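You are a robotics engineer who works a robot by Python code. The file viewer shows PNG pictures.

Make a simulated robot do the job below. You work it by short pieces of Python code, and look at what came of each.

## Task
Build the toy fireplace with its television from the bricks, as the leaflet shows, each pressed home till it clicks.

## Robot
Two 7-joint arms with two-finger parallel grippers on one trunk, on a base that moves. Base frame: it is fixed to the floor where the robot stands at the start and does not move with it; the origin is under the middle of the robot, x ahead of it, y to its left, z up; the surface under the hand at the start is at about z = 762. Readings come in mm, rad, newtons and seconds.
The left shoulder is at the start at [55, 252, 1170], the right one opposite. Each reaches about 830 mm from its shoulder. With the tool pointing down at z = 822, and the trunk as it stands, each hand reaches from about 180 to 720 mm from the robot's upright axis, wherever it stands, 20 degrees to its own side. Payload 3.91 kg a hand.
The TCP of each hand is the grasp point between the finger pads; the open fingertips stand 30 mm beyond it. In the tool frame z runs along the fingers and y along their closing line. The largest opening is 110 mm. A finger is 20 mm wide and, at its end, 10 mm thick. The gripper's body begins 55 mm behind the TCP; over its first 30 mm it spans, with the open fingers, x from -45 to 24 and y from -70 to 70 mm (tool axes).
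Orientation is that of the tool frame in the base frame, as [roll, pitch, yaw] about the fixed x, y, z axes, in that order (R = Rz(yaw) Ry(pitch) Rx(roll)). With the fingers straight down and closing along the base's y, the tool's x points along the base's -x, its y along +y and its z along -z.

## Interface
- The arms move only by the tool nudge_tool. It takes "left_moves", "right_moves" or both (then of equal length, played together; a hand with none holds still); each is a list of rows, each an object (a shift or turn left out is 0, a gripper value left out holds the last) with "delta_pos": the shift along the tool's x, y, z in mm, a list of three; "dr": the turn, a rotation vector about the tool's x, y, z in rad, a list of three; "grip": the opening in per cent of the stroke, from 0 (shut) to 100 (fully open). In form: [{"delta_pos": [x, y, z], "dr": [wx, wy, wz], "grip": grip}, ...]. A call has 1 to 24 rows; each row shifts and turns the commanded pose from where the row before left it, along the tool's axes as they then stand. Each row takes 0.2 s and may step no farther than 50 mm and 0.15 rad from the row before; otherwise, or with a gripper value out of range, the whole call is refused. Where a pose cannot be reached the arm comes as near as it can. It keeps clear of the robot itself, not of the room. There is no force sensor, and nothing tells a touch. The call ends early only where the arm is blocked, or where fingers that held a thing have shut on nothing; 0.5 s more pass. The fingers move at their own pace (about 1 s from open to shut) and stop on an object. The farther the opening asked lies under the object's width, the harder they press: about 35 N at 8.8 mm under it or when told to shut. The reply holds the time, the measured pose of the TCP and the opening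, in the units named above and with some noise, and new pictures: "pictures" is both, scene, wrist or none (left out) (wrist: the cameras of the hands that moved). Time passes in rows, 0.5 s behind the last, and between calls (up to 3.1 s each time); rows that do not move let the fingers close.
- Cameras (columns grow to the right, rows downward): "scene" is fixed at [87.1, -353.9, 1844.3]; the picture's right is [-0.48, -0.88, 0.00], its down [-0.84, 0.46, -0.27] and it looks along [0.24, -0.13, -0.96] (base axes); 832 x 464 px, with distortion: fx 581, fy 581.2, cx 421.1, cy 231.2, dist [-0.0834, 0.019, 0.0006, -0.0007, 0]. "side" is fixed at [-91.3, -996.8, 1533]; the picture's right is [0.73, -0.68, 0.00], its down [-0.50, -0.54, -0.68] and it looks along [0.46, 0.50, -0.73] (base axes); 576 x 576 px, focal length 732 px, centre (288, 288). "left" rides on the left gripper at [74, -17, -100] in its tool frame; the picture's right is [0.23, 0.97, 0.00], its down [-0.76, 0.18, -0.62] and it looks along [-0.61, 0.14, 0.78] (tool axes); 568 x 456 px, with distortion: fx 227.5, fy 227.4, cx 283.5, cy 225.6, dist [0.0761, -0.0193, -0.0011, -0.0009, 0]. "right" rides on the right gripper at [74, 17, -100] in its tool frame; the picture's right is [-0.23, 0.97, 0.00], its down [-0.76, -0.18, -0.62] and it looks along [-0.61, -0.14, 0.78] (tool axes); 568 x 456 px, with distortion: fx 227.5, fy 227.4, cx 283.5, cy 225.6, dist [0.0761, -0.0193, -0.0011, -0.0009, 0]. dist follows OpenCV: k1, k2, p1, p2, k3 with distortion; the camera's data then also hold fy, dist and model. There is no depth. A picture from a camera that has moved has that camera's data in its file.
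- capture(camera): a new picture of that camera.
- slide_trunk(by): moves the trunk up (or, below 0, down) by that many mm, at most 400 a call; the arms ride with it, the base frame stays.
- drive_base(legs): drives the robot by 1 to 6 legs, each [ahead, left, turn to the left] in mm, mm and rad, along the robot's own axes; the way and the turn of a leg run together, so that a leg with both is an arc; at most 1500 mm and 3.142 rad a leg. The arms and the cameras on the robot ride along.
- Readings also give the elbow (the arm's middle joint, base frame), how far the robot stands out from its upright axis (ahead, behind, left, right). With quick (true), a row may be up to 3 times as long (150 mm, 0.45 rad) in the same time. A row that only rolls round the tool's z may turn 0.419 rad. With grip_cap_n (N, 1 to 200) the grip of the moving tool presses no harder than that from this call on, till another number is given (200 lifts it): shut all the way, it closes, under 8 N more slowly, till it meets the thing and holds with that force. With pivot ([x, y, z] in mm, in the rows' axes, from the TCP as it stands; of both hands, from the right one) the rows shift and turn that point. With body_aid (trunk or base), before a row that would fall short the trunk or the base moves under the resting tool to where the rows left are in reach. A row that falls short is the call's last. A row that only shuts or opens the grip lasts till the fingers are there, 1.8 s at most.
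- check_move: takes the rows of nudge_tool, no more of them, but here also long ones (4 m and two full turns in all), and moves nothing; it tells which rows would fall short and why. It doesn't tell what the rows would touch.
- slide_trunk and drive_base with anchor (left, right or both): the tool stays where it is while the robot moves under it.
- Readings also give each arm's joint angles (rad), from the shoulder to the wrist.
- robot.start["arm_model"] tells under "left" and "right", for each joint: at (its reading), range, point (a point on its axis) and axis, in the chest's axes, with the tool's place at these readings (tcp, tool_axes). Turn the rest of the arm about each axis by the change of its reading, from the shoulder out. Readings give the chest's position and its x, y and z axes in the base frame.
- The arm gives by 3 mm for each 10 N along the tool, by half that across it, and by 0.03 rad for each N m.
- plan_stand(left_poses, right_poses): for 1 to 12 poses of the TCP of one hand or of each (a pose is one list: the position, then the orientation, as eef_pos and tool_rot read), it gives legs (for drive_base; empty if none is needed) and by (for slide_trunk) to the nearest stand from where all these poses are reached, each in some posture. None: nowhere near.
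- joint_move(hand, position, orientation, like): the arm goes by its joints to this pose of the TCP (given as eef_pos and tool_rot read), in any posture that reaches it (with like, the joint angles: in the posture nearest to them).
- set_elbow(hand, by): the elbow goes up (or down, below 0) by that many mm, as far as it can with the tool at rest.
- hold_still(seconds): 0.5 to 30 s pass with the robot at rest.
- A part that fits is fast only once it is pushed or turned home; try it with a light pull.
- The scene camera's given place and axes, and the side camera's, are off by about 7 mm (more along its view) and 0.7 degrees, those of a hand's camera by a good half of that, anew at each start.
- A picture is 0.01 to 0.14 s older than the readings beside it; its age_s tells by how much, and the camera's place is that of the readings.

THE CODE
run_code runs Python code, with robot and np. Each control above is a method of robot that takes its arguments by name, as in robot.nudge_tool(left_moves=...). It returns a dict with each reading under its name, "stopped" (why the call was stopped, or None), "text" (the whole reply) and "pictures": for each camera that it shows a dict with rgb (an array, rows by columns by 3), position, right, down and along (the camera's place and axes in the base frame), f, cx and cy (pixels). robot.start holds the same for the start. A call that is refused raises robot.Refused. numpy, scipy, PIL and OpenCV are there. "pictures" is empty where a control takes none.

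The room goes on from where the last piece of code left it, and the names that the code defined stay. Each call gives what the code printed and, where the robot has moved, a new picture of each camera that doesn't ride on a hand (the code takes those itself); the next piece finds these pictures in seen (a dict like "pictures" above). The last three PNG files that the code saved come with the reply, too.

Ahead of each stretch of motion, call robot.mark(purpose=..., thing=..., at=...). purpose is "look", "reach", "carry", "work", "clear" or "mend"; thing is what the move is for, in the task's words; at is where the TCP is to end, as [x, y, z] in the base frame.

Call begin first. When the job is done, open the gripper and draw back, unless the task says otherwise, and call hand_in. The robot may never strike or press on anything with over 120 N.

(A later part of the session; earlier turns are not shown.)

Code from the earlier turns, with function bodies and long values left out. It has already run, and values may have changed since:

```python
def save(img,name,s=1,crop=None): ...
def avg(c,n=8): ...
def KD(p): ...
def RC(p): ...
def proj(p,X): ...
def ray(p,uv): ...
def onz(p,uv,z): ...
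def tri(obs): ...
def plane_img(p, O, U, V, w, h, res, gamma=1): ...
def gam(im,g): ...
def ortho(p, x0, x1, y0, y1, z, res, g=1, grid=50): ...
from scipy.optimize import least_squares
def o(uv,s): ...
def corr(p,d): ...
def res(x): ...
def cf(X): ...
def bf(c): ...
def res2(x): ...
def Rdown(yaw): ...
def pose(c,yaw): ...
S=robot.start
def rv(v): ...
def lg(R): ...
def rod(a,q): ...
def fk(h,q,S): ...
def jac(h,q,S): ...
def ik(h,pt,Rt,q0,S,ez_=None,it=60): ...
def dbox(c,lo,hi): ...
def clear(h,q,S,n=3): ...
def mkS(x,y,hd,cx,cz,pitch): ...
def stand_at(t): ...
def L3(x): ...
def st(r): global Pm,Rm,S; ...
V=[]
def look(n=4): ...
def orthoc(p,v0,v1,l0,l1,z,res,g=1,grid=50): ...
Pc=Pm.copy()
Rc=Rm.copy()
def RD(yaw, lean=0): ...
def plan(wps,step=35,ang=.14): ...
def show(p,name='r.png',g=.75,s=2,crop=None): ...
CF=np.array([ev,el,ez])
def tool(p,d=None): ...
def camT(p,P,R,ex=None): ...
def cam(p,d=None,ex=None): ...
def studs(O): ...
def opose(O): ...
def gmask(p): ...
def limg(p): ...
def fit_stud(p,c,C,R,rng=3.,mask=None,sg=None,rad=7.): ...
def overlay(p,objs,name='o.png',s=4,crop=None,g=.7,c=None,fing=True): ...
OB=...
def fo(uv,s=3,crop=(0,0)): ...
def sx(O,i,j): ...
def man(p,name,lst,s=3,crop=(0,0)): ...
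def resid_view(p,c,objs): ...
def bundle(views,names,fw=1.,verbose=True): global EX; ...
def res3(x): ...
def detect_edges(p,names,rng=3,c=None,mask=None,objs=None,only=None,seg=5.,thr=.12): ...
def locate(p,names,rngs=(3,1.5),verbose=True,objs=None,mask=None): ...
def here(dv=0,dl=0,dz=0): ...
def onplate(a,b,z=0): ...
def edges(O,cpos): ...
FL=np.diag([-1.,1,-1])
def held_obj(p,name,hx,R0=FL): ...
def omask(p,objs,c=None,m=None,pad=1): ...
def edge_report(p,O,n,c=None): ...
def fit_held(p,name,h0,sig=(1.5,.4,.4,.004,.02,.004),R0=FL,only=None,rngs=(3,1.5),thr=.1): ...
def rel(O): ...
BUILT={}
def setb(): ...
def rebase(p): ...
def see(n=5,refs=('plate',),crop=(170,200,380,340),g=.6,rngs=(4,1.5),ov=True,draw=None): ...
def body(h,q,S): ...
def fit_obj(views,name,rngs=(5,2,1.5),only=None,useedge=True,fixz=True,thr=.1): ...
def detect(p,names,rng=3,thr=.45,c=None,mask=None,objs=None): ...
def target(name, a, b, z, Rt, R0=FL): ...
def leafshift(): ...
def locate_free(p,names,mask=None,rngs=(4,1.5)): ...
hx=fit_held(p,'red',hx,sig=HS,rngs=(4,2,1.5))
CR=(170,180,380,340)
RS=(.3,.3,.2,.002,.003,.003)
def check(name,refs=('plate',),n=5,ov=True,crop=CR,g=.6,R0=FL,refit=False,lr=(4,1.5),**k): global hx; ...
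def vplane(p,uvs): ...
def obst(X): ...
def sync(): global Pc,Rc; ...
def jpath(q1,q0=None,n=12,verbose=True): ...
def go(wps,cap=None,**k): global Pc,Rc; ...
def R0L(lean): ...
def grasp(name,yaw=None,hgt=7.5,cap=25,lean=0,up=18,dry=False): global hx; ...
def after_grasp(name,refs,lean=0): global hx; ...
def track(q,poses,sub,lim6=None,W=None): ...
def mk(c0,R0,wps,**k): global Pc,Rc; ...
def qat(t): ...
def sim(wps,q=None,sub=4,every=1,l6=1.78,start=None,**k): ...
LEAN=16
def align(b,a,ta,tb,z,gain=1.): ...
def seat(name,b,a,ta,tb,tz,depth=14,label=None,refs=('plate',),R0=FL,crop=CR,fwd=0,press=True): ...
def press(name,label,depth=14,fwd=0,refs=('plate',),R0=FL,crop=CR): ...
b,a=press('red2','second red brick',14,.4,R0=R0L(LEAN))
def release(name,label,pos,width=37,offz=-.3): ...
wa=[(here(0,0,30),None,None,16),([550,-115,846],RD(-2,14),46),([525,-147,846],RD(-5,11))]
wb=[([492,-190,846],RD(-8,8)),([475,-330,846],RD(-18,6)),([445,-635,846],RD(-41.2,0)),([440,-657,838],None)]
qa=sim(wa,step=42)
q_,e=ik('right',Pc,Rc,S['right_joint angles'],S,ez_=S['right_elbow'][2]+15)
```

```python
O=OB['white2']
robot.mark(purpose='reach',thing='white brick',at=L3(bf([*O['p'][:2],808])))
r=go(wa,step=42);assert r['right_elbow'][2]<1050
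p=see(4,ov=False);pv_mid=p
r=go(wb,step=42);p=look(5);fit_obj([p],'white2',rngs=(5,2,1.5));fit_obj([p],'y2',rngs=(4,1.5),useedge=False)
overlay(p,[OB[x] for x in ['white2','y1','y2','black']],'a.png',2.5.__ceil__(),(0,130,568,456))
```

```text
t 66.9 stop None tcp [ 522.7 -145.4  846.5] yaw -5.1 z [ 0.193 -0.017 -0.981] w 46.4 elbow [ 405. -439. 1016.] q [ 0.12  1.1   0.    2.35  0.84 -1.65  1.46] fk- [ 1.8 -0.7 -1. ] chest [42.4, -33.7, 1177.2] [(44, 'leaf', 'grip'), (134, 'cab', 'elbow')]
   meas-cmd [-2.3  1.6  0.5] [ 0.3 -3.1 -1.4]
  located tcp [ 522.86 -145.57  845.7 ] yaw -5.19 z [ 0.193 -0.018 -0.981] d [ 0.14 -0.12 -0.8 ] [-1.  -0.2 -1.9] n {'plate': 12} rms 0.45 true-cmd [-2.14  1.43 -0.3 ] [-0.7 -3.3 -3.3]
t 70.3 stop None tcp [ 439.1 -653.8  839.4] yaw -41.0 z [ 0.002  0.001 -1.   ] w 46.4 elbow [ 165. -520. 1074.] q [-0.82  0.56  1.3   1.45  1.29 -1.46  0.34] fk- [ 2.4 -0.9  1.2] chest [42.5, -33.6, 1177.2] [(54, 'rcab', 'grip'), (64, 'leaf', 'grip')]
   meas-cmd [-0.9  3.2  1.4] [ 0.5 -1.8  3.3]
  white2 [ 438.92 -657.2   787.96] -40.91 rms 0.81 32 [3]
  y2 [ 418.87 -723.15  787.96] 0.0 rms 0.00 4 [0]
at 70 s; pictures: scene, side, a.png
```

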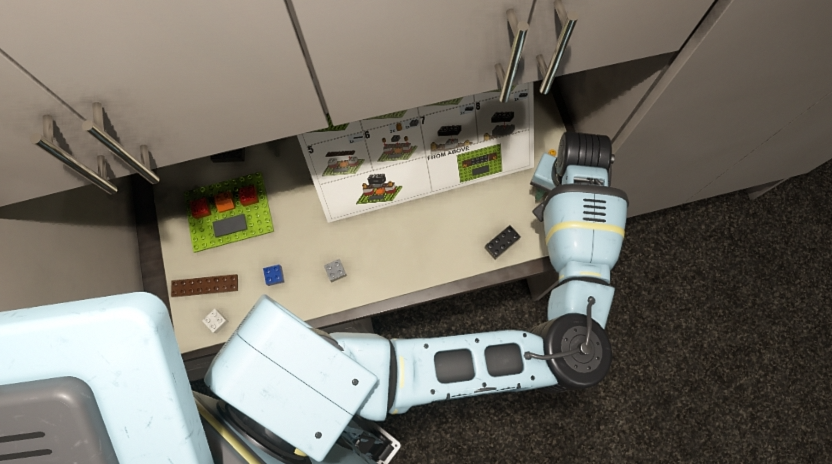

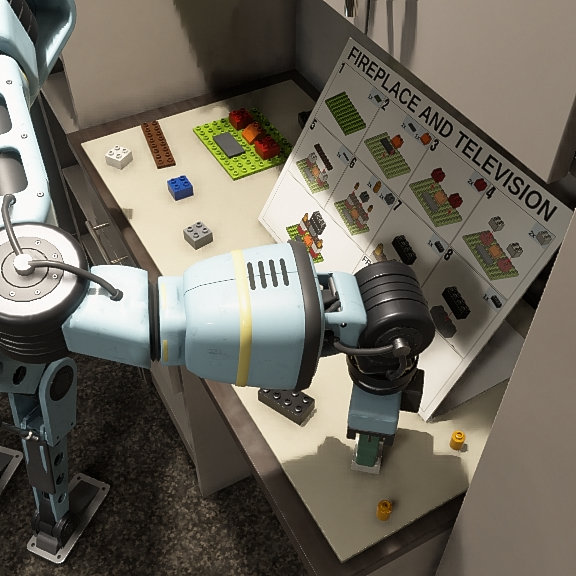

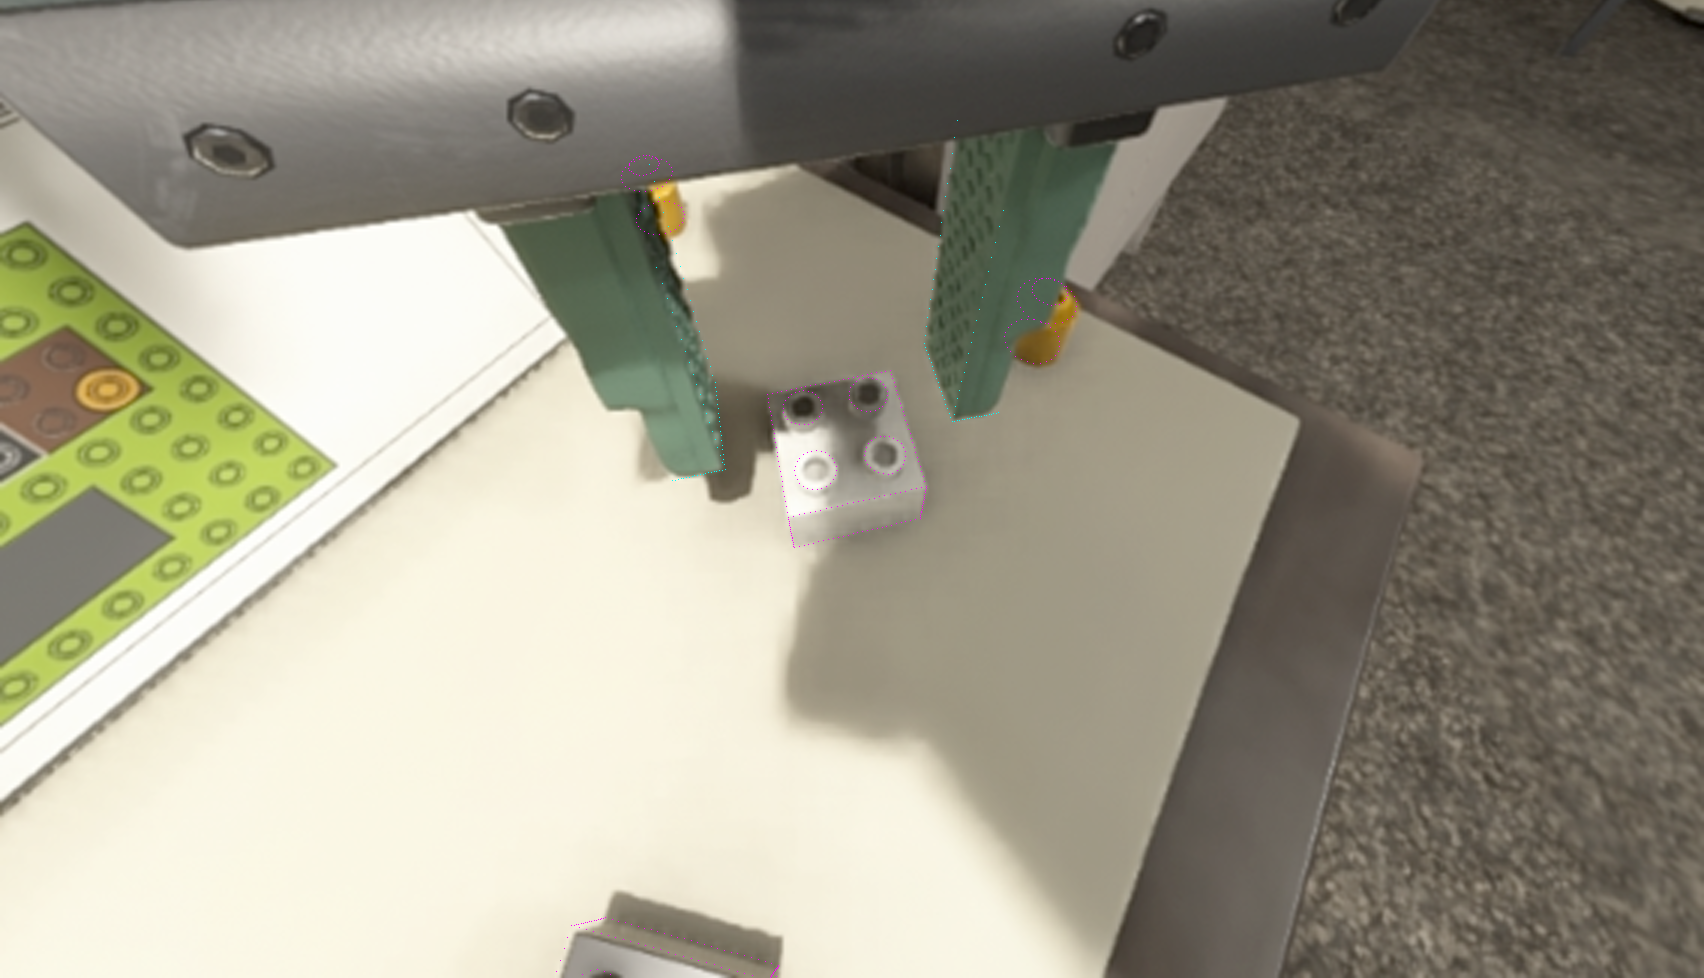

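```python
OFF=np.array([-.6,2.2,.7])
grasp('white2',hgt=6.5);after_grasp('white2',['y2'])
OFF=np.array([-.5,1.2,0])
Rt=RD(OB['plate']['yaw']-.1);t=target('white2',16,-48,19.2+8.5,Rt);print(t)
wa=[(here(0,0,14),None,None,14),(here(2,10,42),None),([470,-340,850],RD(-18,6)),([490,-190,848],RD(-8,8)),([540,-115,852],RD(-2,5)),([t[0]-6,t[1],856],Rt),(t,None,None,8),(t,None),(t,None)]
q=sim(wa,step=43)
```

```text
t 72.6 stop None tcp [ 440.5 -659.5  806.2] yaw -40.8 z [ 0.  0. -1.] w 30.7 elbow [ 176. -513. 1054.] q [-0.76  0.58  1.23  1.37  1.26 -1.4   0.31] fk- [ 2.   0.  -0.4] chest [42.5, -33.6, 1177.2] [(46, 'leaf', 'grip'), (51, 'rcab', 'grip')]
   meas-cmd [ 1.  -0.1 -0.2] [ 0.4 -0.4  2.6]
  located tcp [ 440.49 -659.49  806.2 ] yaw -40.84 z [ 0.  0. -1.] d [0. 0. 0.] [0. 0. 0.] n {'y2': 0} rms 0.00 true-cmd [ 0.96 -0.09 -0.16] [ 0.4 -0.4  2.6]
  expect [ 2.68  0.1  18.24] tip height 5.64
  held [ 1.32  0.21 18.21] [-0.5  1.4  0.1] sd [0.19 0.1  0.31] [3.8 4.3 3.7] studs [[0.0, 0.2], [-0.1, 0.2]]
  edges {'t1': [0.4, 0.3, -0.3], 'v1': [0.5], 'b1': [-0.2], 'v2': [0.0, 0.0, 0.0], 't3': [-0.3, -0.1, -0.2, 0.0, 0.0]}
[619.973 -96.867 840.264]
[ 440. -659.  820.] el [ 172. -516. 1063.] [-0.78  0.57  1.26  1.4   1.27 -1.43  0.32] 0.0 [(54, 'rcab', 'grip'), (56, 'leaf', 'grip')]
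[ 442. -649.  848.] el [ 165. -518. 1075.] [-0.83  0.56  1.32  1.49  1.3  -1.48  0.37] 0.0 [(57, 'rcab', 'grip'), (68, 'leaf', 'grip')]
[ 445. -611.  849.] el [ 151. -514. 1072.] [-0.83  0.51  1.3   1.65  1.27 -1.48  0.44] 0.0 [(67, 'leaf', 'grip'), (82, 'rcab', 'grip')]
[ 449. -572.  849.] el [ 143. -511. 1068.] [-0.83  0.49  1.27  1.8   1.24 -1.48  0.52] 0.0 [(66, 'leaf', 'grip'), (115, 'rcab', 'grip')]
[ 452. -533.  849.] el [ 139. -509. 1065.] [-0.82  0.47  1.23  1.93  1.21 -1.48  0.59] 0.0 [(65, 'leaf', 'grip'), (131, 'cab', 'wrist')]
[ 456. -495.  849.] el [ 139. -507. 1061.] [-0.81  0.47  1.19  2.05  1.17 -1.49  0.66] 0.0 [(65, 'leaf', 'grip'), (131, 'cab', 'wrist')]
[ 459. -456.  849.] el [ 145. -507. 1057.] [-0.79  0.49  1.15  2.15  1.13 -1.5   0.74] 0.0 [(65, 'leaf', 'grip'), (131, 'cab', 'wrist')]
[ 463. -417.  850.] el [ 156. -508. 1051.] [-0.77  0.52  1.09  2.25  1.08 -1.52  0.82] 0.0 [(64, 'leaf', 'grip'), (130, 'cab', 'wrist')]
[ 466. -379.  850.] el [ 173. -509. 1045.] [-0.74  0.56  1.02  2.33  1.03 -1.54  0.91] 0.0 [(64, 'leaf', 'grip'), (130, 'cab', 'wrist')]
[ 470. -340.  850.] el [ 197. -510. 1039.] [-0.69  0.63  0.93  2.39  0.98 -1.56  1.  ] 0.0 [(64, 'leaf', 'grip'), (130, 'cab', 'wrist')]
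[ 475. -302.  850.] el [ 229. -508. 1032.] [-0.63  0.71  0.83  2.43  0.94 -1.59  1.1 ] 0.0 [(63, 'leaf', 'grip'), (130, 'cab', 'wrist')]
[ 480. -265.  849.] el [ 267. -503. 1026.] [-0.54  0.81  0.7   2.46  0.9  -1.62  1.21] 0.0 [(61, 'leaf', 'grip'), (131, 'cab', 'wrist')]
[ 485. -228.  848.] el [ 310. -492. 1024.] [-0.43  0.93  0.55  2.46  0.88 -1.63  1.32] 0.0 [(65, 'leaf', 'grip'), (131, 'cab', 'wrist')]
[ 490. -190.  848.] el [ 357. -476. 1027.] [-0.26  1.04  0.34  2.45  0.88 -1.63  1.43] 0.0 [(66, 'leaf', 'grip'), (132, 'cab', 'wrist')]
[ 507. -165.  849.] el [ 393. -458. 1032.] [-0.06  1.12  0.17  2.39  0.94 -1.63  1.46] 0.0 [(54, 'leaf', 'grip'), (125, 'cab', 'elbow')]
[ 523. -140.  851.] el [ 419. -435. 1025.] [ 0.19  1.13 -0.03  2.31  0.97 -1.65  1.44] 0.0 [(40, 'leaf', 'grip'), (123, 'cab', 'elbow')]
[ 540. -115.  852.] el [ 434. -408. 1007.] [ 0.39  1.08 -0.17  2.23  0.98 -1.72  1.38] 0.0 [(44, 'leaf', 'grip'), (126, 'cab', 'wrist')]
[ 577. -106.  854.] el [ 449. -387. 1000.] [ 0.54  1.04 -0.22  2.07  1.03 -1.75  1.26] 0.0 [(54, 'leaf', 'grip'), (124, 'cab', 'wrist')]
[614. -97. 856.] el [ 464. -362.  997.] [ 0.69  1.   -0.28  1.9   1.06 -1.78  1.14] 0.0 [(25, 'leaf', 'fore'), (121, 'cab', 'wrist')]
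[616. -97. 851.] el [ 463. -361.  995.] [ 0.69  0.99 -0.29  1.89  1.05 -1.77  1.13] 0.0 [(22, 'leaf', 'fore'), (127, 'cab', 'wrist')]
[618. -97. 846.] el [ 463. -360.  993.] [ 0.69  0.99 -0.29  1.87  1.04 -1.76  1.12] 0.0 [(19, 'leaf', 'fore'), (128, 'back', 'wrist')]
[620. -97. 840.] el [ 462. -359.  992.] [ 0.68  0.98 -0.3   1.86  1.03 -1.75  1.12] 0.0 [(16, 'leaf', 'fore'), (126, 'back', 'wrist')]
[620. -97. 840.] el [ 462. -359.  992.] [ 0.68  0.98 -0.3   1.86  1.03 -1.75  1.12] 0.0 [(16, 'leaf', 'fore'), (126, 'back', 'wrist')]
[620. -97. 840.] el [ 462. -359.  992.] [ 0.68  0.98 -0.3   1.86  1.03 -1.75  1.12] 0.0 [(16, 'leaf', 'fore'), (126, 'back', 'wrist')]
rows 24 max elbow 1075 [(16, ('leaf', 'fore')), (40, ('leaf', 'grip')), (54, ('rcab', 'grip')), (121, ('cab', 'wrist'))]
at 73 s; pictures: scene, side, a.png
```

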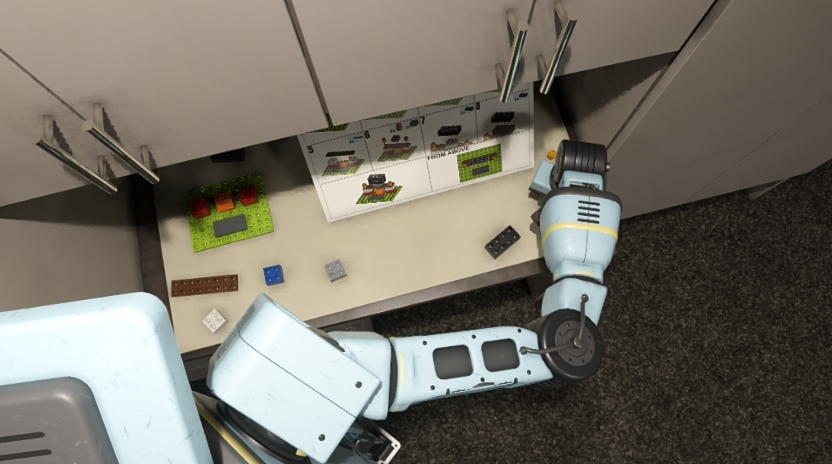

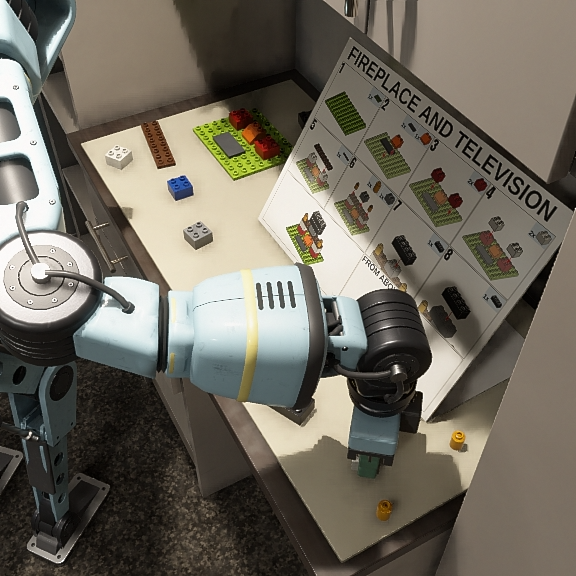

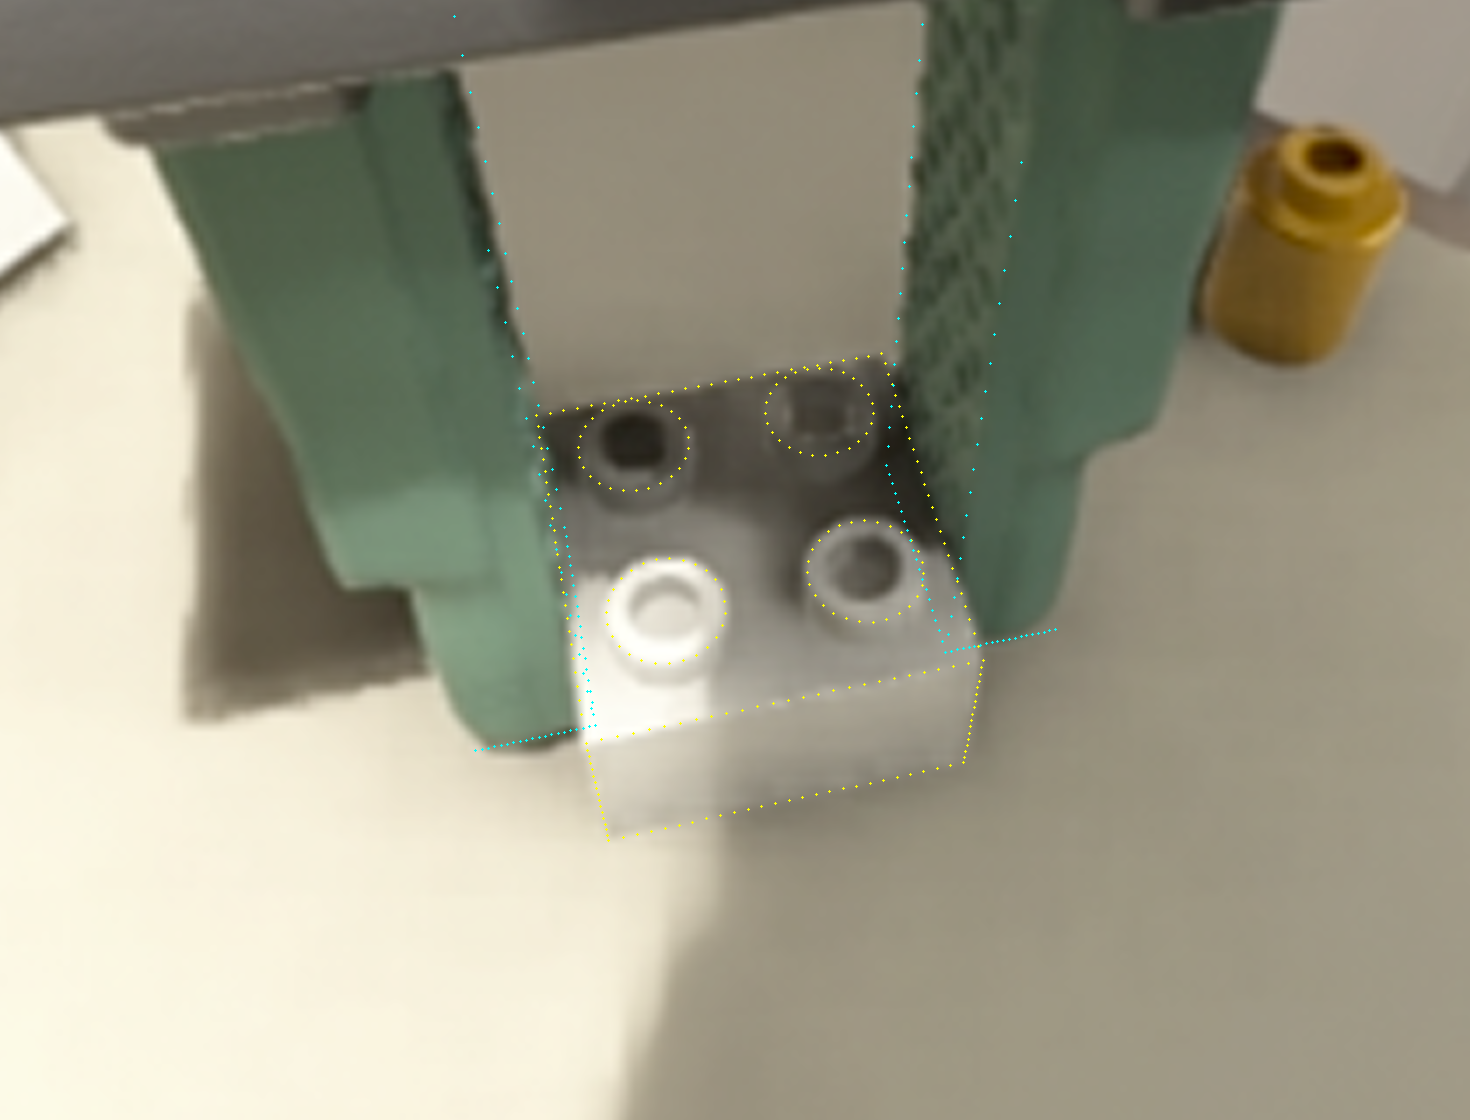

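```python
def locate2(p,held=None,rngs=(4,1.5),extra=()):
    refs=['plate']+[n for n in BUILT if OB[n].get('kind')!='tile']+list(extra)
    for k_,rng in enumerate(rngs):
        c=cam(p);m0=omask(p,[held(p)] if held else [])
        for n in refs:
            detect(p,[n],rng,mask=omask(p,[OB[x] for x in BUILT if OB[x]['p'][2]>OB[n]['p'][2]+1],c,m0))
        def f(d):
            e=resid_view(p,cam(p,d),{n:OB[n] for n in refs});return np.r_[d[:3]/[1,1,.7],d[3:]/[.002,.002,.005],np.sign(e)*np.sqrt(2*(np.sqrt(1+e*e)-1))]
        s=least_squares(f,p.get('d',np.zeros(6)),x_scale='jac');p['d']=s.x
    P,R=tool(p)
    print('  located tcp',P.round(2),'yaw %.2f'%np.degrees(np.arctan2(-R[0,1],R[1,1])),'z',R[:,2].round(4),'d',s.x[:3].round(2),(s.x[3:]*1000).round(1),'n',{n:len(p['pts'][n]) for n in refs if p['pts'][n]},'rms %.2f'%np.sqrt(np.mean(s.fun**2)),'true-cmd',(P-cf(Pc)).round(2),(lg(R@(CF@Rc).T)*1000).round(1))
def check(name,refs=None,n=5,ov=True,crop=CR,g=.6,R0=FL,refit=False,lr=(4,1.5),**k):
    global hx
    p=look(n);locate2(p,lambda p:held_obj(p,name,hx,R0),lr)
    if refit: hx=fit_held(p,name,hx,R0=R0,**dict(dict(sig=RS,rngs=(2,1.5)),**k))
    O=held_obj(p,name,hx,R0);b,a=rel(O)
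    if ov: overlay(p,[O,OB['plate']],'a.png',int(1500/(crop[2]-crop[0])),crop,g=g,fing=False)
    return b,a
def see(n=5,crop=CR,g=.6,rngs=(4,1.5),ov=True,draw=None,extra=()):
    p=look(n);locate2(p,None,rngs,extra)
    if ov: overlay(p,[dict(OB[x],col=(255,255,0) if not x.startswith(('w','y')) else (0,0,255)) for x in (draw or BUILT)],'a.png',int(1500/(crop[2]-crop[0])),crop,g=g,fing=False)
    return p
robot.mark(purpose='carry',thing='white brick',at=L3(bf(t-[0,0,8.5])))
r=go(wa,step=43,cap=200);b,a=check('white2',refit=True,lr=(6,2,1.5));leafshift()
```

```text
t 77.5 stop None tcp [622.2 -98.1 841.4] yaw -0.3 z [ 0.004 -0.002 -1.   ] w 30.5 elbow [ 464. -361.  997.] q [ 0.7   1.   -0.32  1.85  1.04 -1.73  1.12] fk- [0.7 0.8 0.3] chest [42.5, -33.7, 1177.2] [(16, 'leaf', 'fore'), (123, 'back', 'wrist')]
   meas-cmd [ 2.2 -1.3  1.1] [-1.6 -4.  -4.1]
  located tcp [622.14 -97.34 841.49] yaw -0.46 z [ 0.002 -0.001 -1.   ] d [-0.02  0.78  0.09] [ 0.8  1.7 -2.3] n {'plate': 24, 'orange': 2, 'red': 4} rms 0.56 true-cmd [ 2.17 -0.48  1.22] [-0.9 -2.3 -6.4]
  held [ 1.34  0.28 18.12] [-0.5  2.4  0.7] sd [0.1  0.08 0.17] [2.  2.7 2.7] studs [[0.4, 0.1], [-0.2, -0.1], [0.4, 0.3], [-0.5, 0.4]]
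  edges {'t1': [-0.2, -0.1, -0.0, -0.0], 'v1': [0.3, 0.2, 0.4], 'b1': [0.0, 0.1, 0.1, 0.1, 0.2], 'v2': [-0.2, -0.3, -0.3], 't3': [1.0, -0.1, -0.5, 0.0]}
  bottom centre on plate [ 18.71 -49.63  29.01] rot deg [-0.02  0.   -0.5 ]
  leaflet shift [(0, 0, 0.993), (0, 0, 0.997), (0, 0, 0.998)]
at 78 s; pictures: scene, side, a.png
```

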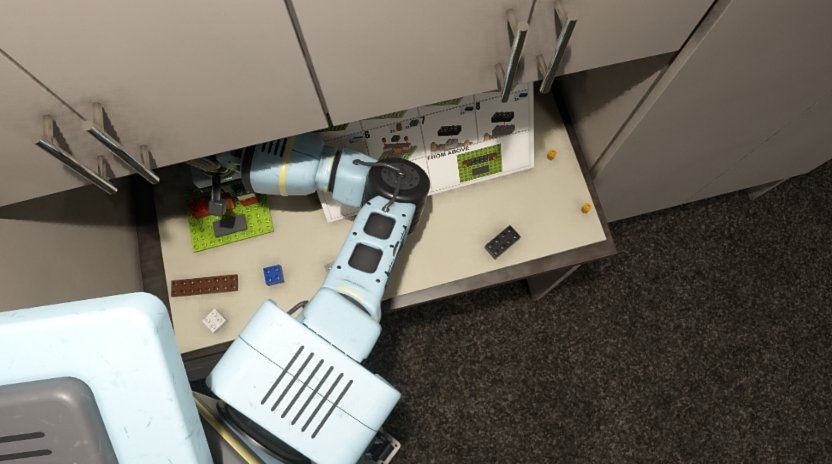

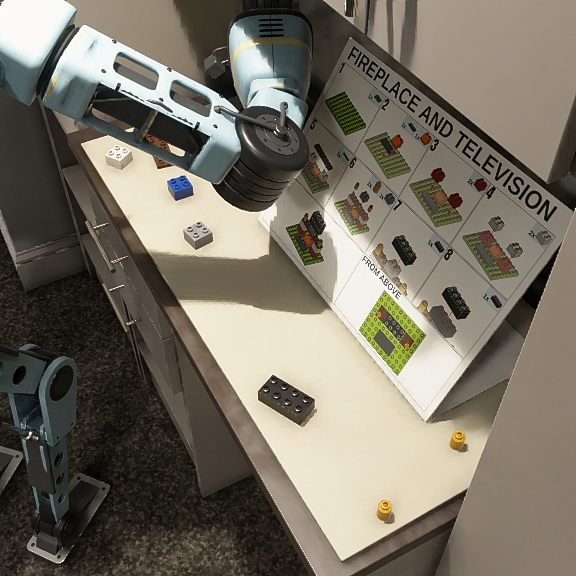

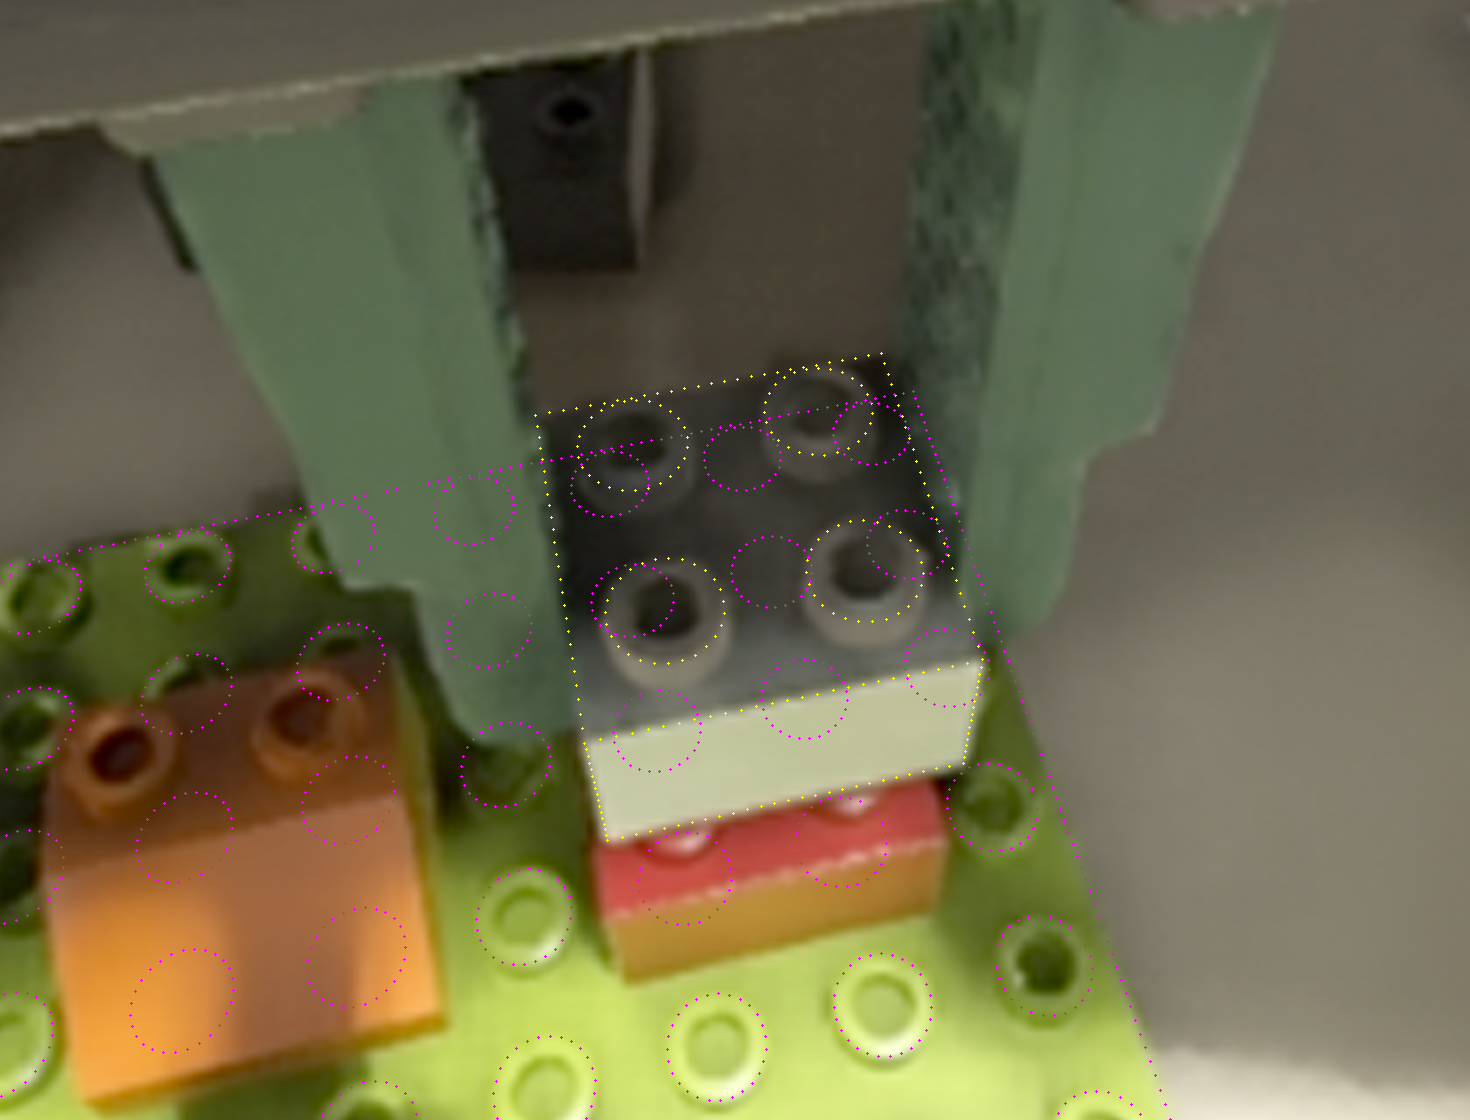

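```python
def seat(name,b,a,ta,tb,tz,depth=14,label=None,R0=FL,crop=CR,fwd=0,dopress=True):
    for i in range(3):
        if max(abs(b[0]-ta),abs(b[1]-tb))>(.6 if i==0 else 1.2):
            go([align(b,a,ta,tb,tz+6.4,.8 if i==0 else 1)]);b,a=check(name,ov=False,R0=R0)
        else: break
    w=align(b,a,ta,tb,tz+5.4,.9);go([w,(w[0]+[0,0,-2.9],None)]);b,a=check(name,ov=False,R0=R0)
    if not(max(abs(b[0]-ta),abs(b[1]-tb))<.85 and b[2]<tz+4.8) or not dopress:
        print('HOLD');overlay(V[-1],[held_obj(V[-1],name,hx,R0),OB['plate']],'a.png',int(1500/(crop[2]-crop[0])),crop);return b,a,False
    return (*press(name,label or name,depth,fwd,R0=R0,crop=crop),True)
b,a,ok=seat('white2',b,a,16,-48,19.2,label='white brick')
```

```text
t 78.2 stop None tcp [619.  -93.7 837. ] yaw 0.1 z [ 0.005  0.001 -1.   ] w 30.5 elbow [ 462. -359.  996.] q [ 0.7   0.99 -0.33  1.85  1.03 -1.72  1.12] fk- [ 2.5 -1.2  0.6] chest [42.5, -33.6, 1177.2] [(15, 'leaf', 'fore'), (125, 'back', 'wrist')]
   meas-cmd [1.2 1.8 0.1] [ 0.6 -5.  -1.4]
  located tcp [620.1  -94.82 837.83] yaw 0.05 z [ 0.003  0.001 -1.   ] d [ 1.13 -1.08  0.83] [ 0.2  1.9 -1.3] n {'plate': 25, 'orange': 1, 'red': 4} rms 0.73 true-cmd [2.29 0.74 0.97] [ 0.8 -3.1 -2.6]
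  bottom centre on plate [ 16.7  -47.05  25.35] rot deg [ 0.08 -0.04  0.01]
t 78.8 stop None tcp [619.1 -95.3 834.8] yaw 0.1 z [ 0.005  0.003 -1.   ] w 30.5 elbow [ 464. -360.  998.] q [ 0.69  0.99 -0.33  1.85  1.03 -1.72  1.12] fk- [ 1.3 -0.8  0.5] chest [42.4, -33.6, 1177.3] [(15, 'leaf', 'fore'), (126, 'back', 'wrist')]
   meas-cmd [2.  1.1 1.6] [ 2.6 -5.  -1.2]
  located tcp [619.32 -95.73 835.6 ] yaw 0.05 z [ 0.003  0.002 -1.   ] d [ 0.18 -0.39  0.8 ] [-0.7  1.9 -1.4] n {'plate': 26, 'orange': 2, 'red': 4} rms 0.73 true-cmd [2.15 0.68 2.39] [ 1.9 -3.1 -2.7]
  bottom centre on plate [ 15.92 -47.92  23.12] rot deg [ 0.14 -0.04  0.  ]
t 79.8 stop None tcp [617.8 -96.8 832.1] yaw 0.2 z [ 0.009  0.005 -1.   ] w 30.5 elbow [ 456. -362.  993.] q [ 0.68  0.99 -0.33  1.84  1.03 -1.7   1.11] fk- [ 0.6  2.  -0.1] chest [39.4, -30.9, 1177.5] [(17, 'leaf', 'fore'), (128, 'back', 'wrist')]
   meas-cmd [ 0.7 -0.4 12.9] [ 4.6 -9.   0.8]
  located tcp [619.04 -95.82 831.99] yaw 0.13 z [ 0.007  0.005 -1.   ] d [ 1.21  0.96 -0.11] [ 0.3  2.2 -1.9] n {'plate': 26, 'orange': 2, 'red': 4} rms 0.75 true-cmd [ 1.87  0.59 12.78] [ 4.9 -6.8 -1.1]
  bottom centre on plate [ 15.78 -47.91  19.5 ] rot deg [ 0.31 -0.25  0.09]
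  held [ 1.48  0.23 17.57] [-6.5 16.   1.7] sd [0.22 0.09 0.39] [7.1 8.1 2.8] studs [[0.5, -0.0], [-0.4, -0.1], [0.3, 0.3], [-0.4, 0.1]]
  edges {'v1': [0.3, 0.2, 0.2], 'b1': [-0.1, -0.0, -0.0, 0.1, -0.1], 'v2': [-0.1, -0.1, -0.2], 't3': [-0.5, -0.4, 0.1]}
  bottom centre on plate [ 15.38 -47.84  20.06] rot deg [0.65 0.53 0.04]
at 80 s; pictures: scene, side, a.png
```

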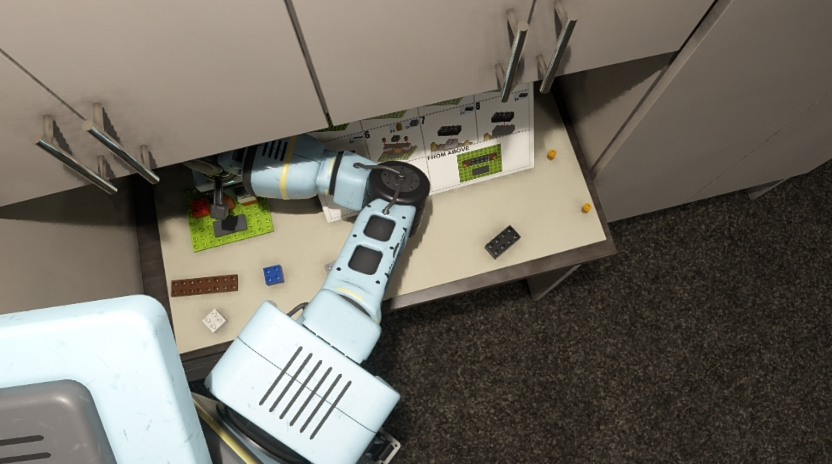

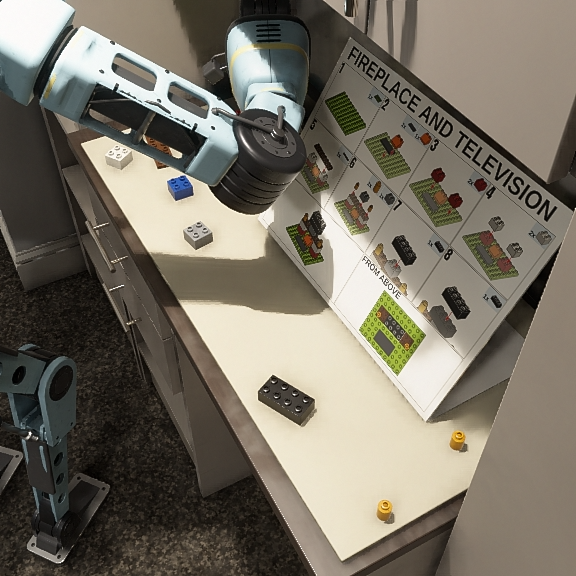

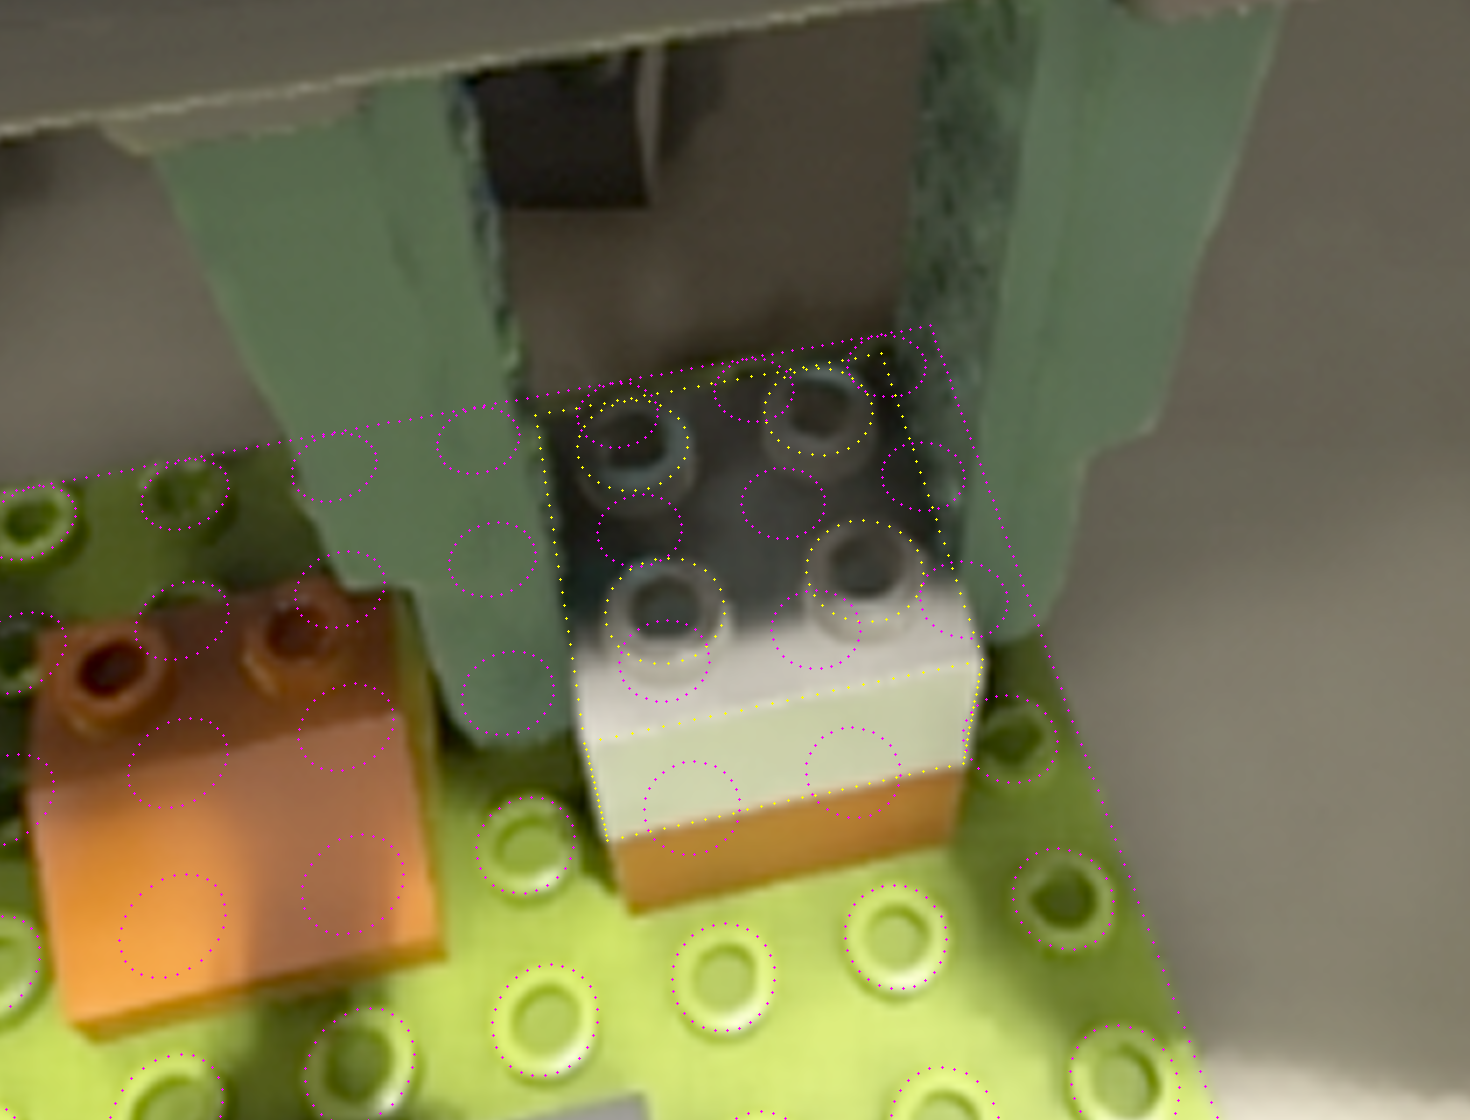

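```python
p=release('white2','white brick',(16,-48,38.4),width=40,offz=.7)
O=OB['white'];OFF=np.array([1.5,.5,.7])
w=[(here(-4,0,24),None,None,13),([560,-70,854],RD(6),48),([405,8,842],RD(30)),([*(O['p'][:2]-OFF[:2]),835],RD(31))]
q=sim(w,step=40)
robot.mark(purpose='reach',thing='second white brick',at=L3(bf([*O['p'][:2],807])))
r=go(w,step=40);p=look(5);fit_obj([p],'white',rngs=(7,3,1.5));
overlay(p,[OB[x] for x in ['white','brown','blue']],'a.png',3,(50,130,568,456))
```

```text
t 80.7 stop None tcp [617.2 -95.4 831.8] yaw 0.2 z [-0.     0.001 -1.   ] w 40.3 elbow [ 459. -361.  998.] q [ 0.68  0.99 -0.32  1.85  1.03 -1.71  1.12] fk- [-0.2 -1.5  0. ] chest [40.8, -32.8, 1177.0] [(17, 'leaf', 'fore'), (129, 'back', 'wrist')]
   meas-cmd [0.  1.  0.8] [ 0.6  0.  -0.2]
  located tcp [617.53 -96.8  831.5 ] yaw 0.18 z [-0.001  0.    -1.   ] d [ 0.33 -1.41 -0.3 ] [-0.1  1.1 -0.2] n {'plate': 22, 'orange': 1, 'red': 4, 'white2': 4} rms 0.72 true-cmd [ 0.35 -0.39  0.51] [ 0.4  1.1 -0.4]
[615. -96. 843.] el [ 462. -362.  997.] [ 0.69  1.   -0.32  1.87  1.05 -1.74  1.13] 0.0 [(21, 'leaf', 'fore'), (130, 'back', 'wrist')]
[613. -96. 855.] el [ 464. -363. 1001.] [ 0.7   1.01 -0.31  1.9   1.07 -1.76  1.14] 0.0 [(26, 'leaf', 'fore'), (123, 'cab', 'wrist')]
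[587. -83. 854.] el [ 462. -361.  995.] [ 0.69  1.   -0.33  1.98  1.06 -1.78  1.18] 0.0 [(39, 'leaf', 'fore'), (123, 'cab', 'wrist')]
[560. -70. 854.] el [ 463. -359.  995.] [ 0.7   1.   -0.39  2.06  1.06 -1.78  1.23] 0.0 [(53, 'leaf', 'fore'), (123, 'cab', 'wrist')]
[529. -54. 852.] el [ 465. -352.  992.] [ 0.74  0.99 -0.48  2.13  1.05 -1.78  1.26] 0.0 [(68, 'leaf', 'fore'), (114, 'lwall', 'grip')]
[498. -39. 849.] el [ 470. -342.  990.] [ 0.79  0.97 -0.6   2.2   1.04 -1.78  1.29] 0.0 [(76, 'leaf', 'elbow'), (96, 'lwall', 'grip')]
[467. -23. 847.] el [ 476. -328.  988.] [ 0.86  0.94 -0.73  2.25  1.02 -1.78  1.33] 0.0 [(69, 'leaf', 'elbow'), (78, 'lwall', 'grip')]
[436.  -8. 844.] el [ 483. -309.  986.] [ 0.94  0.91 -0.87  2.3   1.   -1.78  1.37] 0.0 [(62, 'leaf', 'elbow'), (62, 'lwall', 'grip')]
[405.   8. 842.] el [ 490. -285.  984.] [ 1.03  0.85 -1.02  2.33  0.99 -1.78  1.41] 0.0 [(45, 'lwall', 'grip'), (55, 'leaf', 'elbow')]
[392.  13. 835.] el [ 488. -277.  978.] [ 1.03  0.83 -1.06  2.33  0.96 -1.78  1.43] 0.0 [(41, 'lwall', 'grip'), (54, 'leaf', 'elbow')]
rows 10 max elbow 1001 [(21, ('leaf', 'fore')), (41, ('lwall', 'grip')), (54, ('leaf', 'elbow')), (123, ('cab', 'wrist'))]
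t 83.1 stop None tcp [395.8  14.9 837.1] yaw 30.9 z [ 0.002 -0.002 -1.   ] w 48.4 elbow [ 482. -276.  967.] q [ 0.99  0.81 -0.99  2.33  0.94 -1.82  1.4 ] fk- [ 0.5 -2.4 -0.6] chest [41.8, -33.4, 1175.6] [(41, 'lwall', 'grip'), (54, 'leaf', 'elbow')]
   meas-cmd [3.3 2.4 2.1] [-1.7 -2.2 -1.6]
  white [395.03  14.63 787.96] 31.16 rms 0.67 36 [4]
at 83 s; pictures: scene, side, a.png
```

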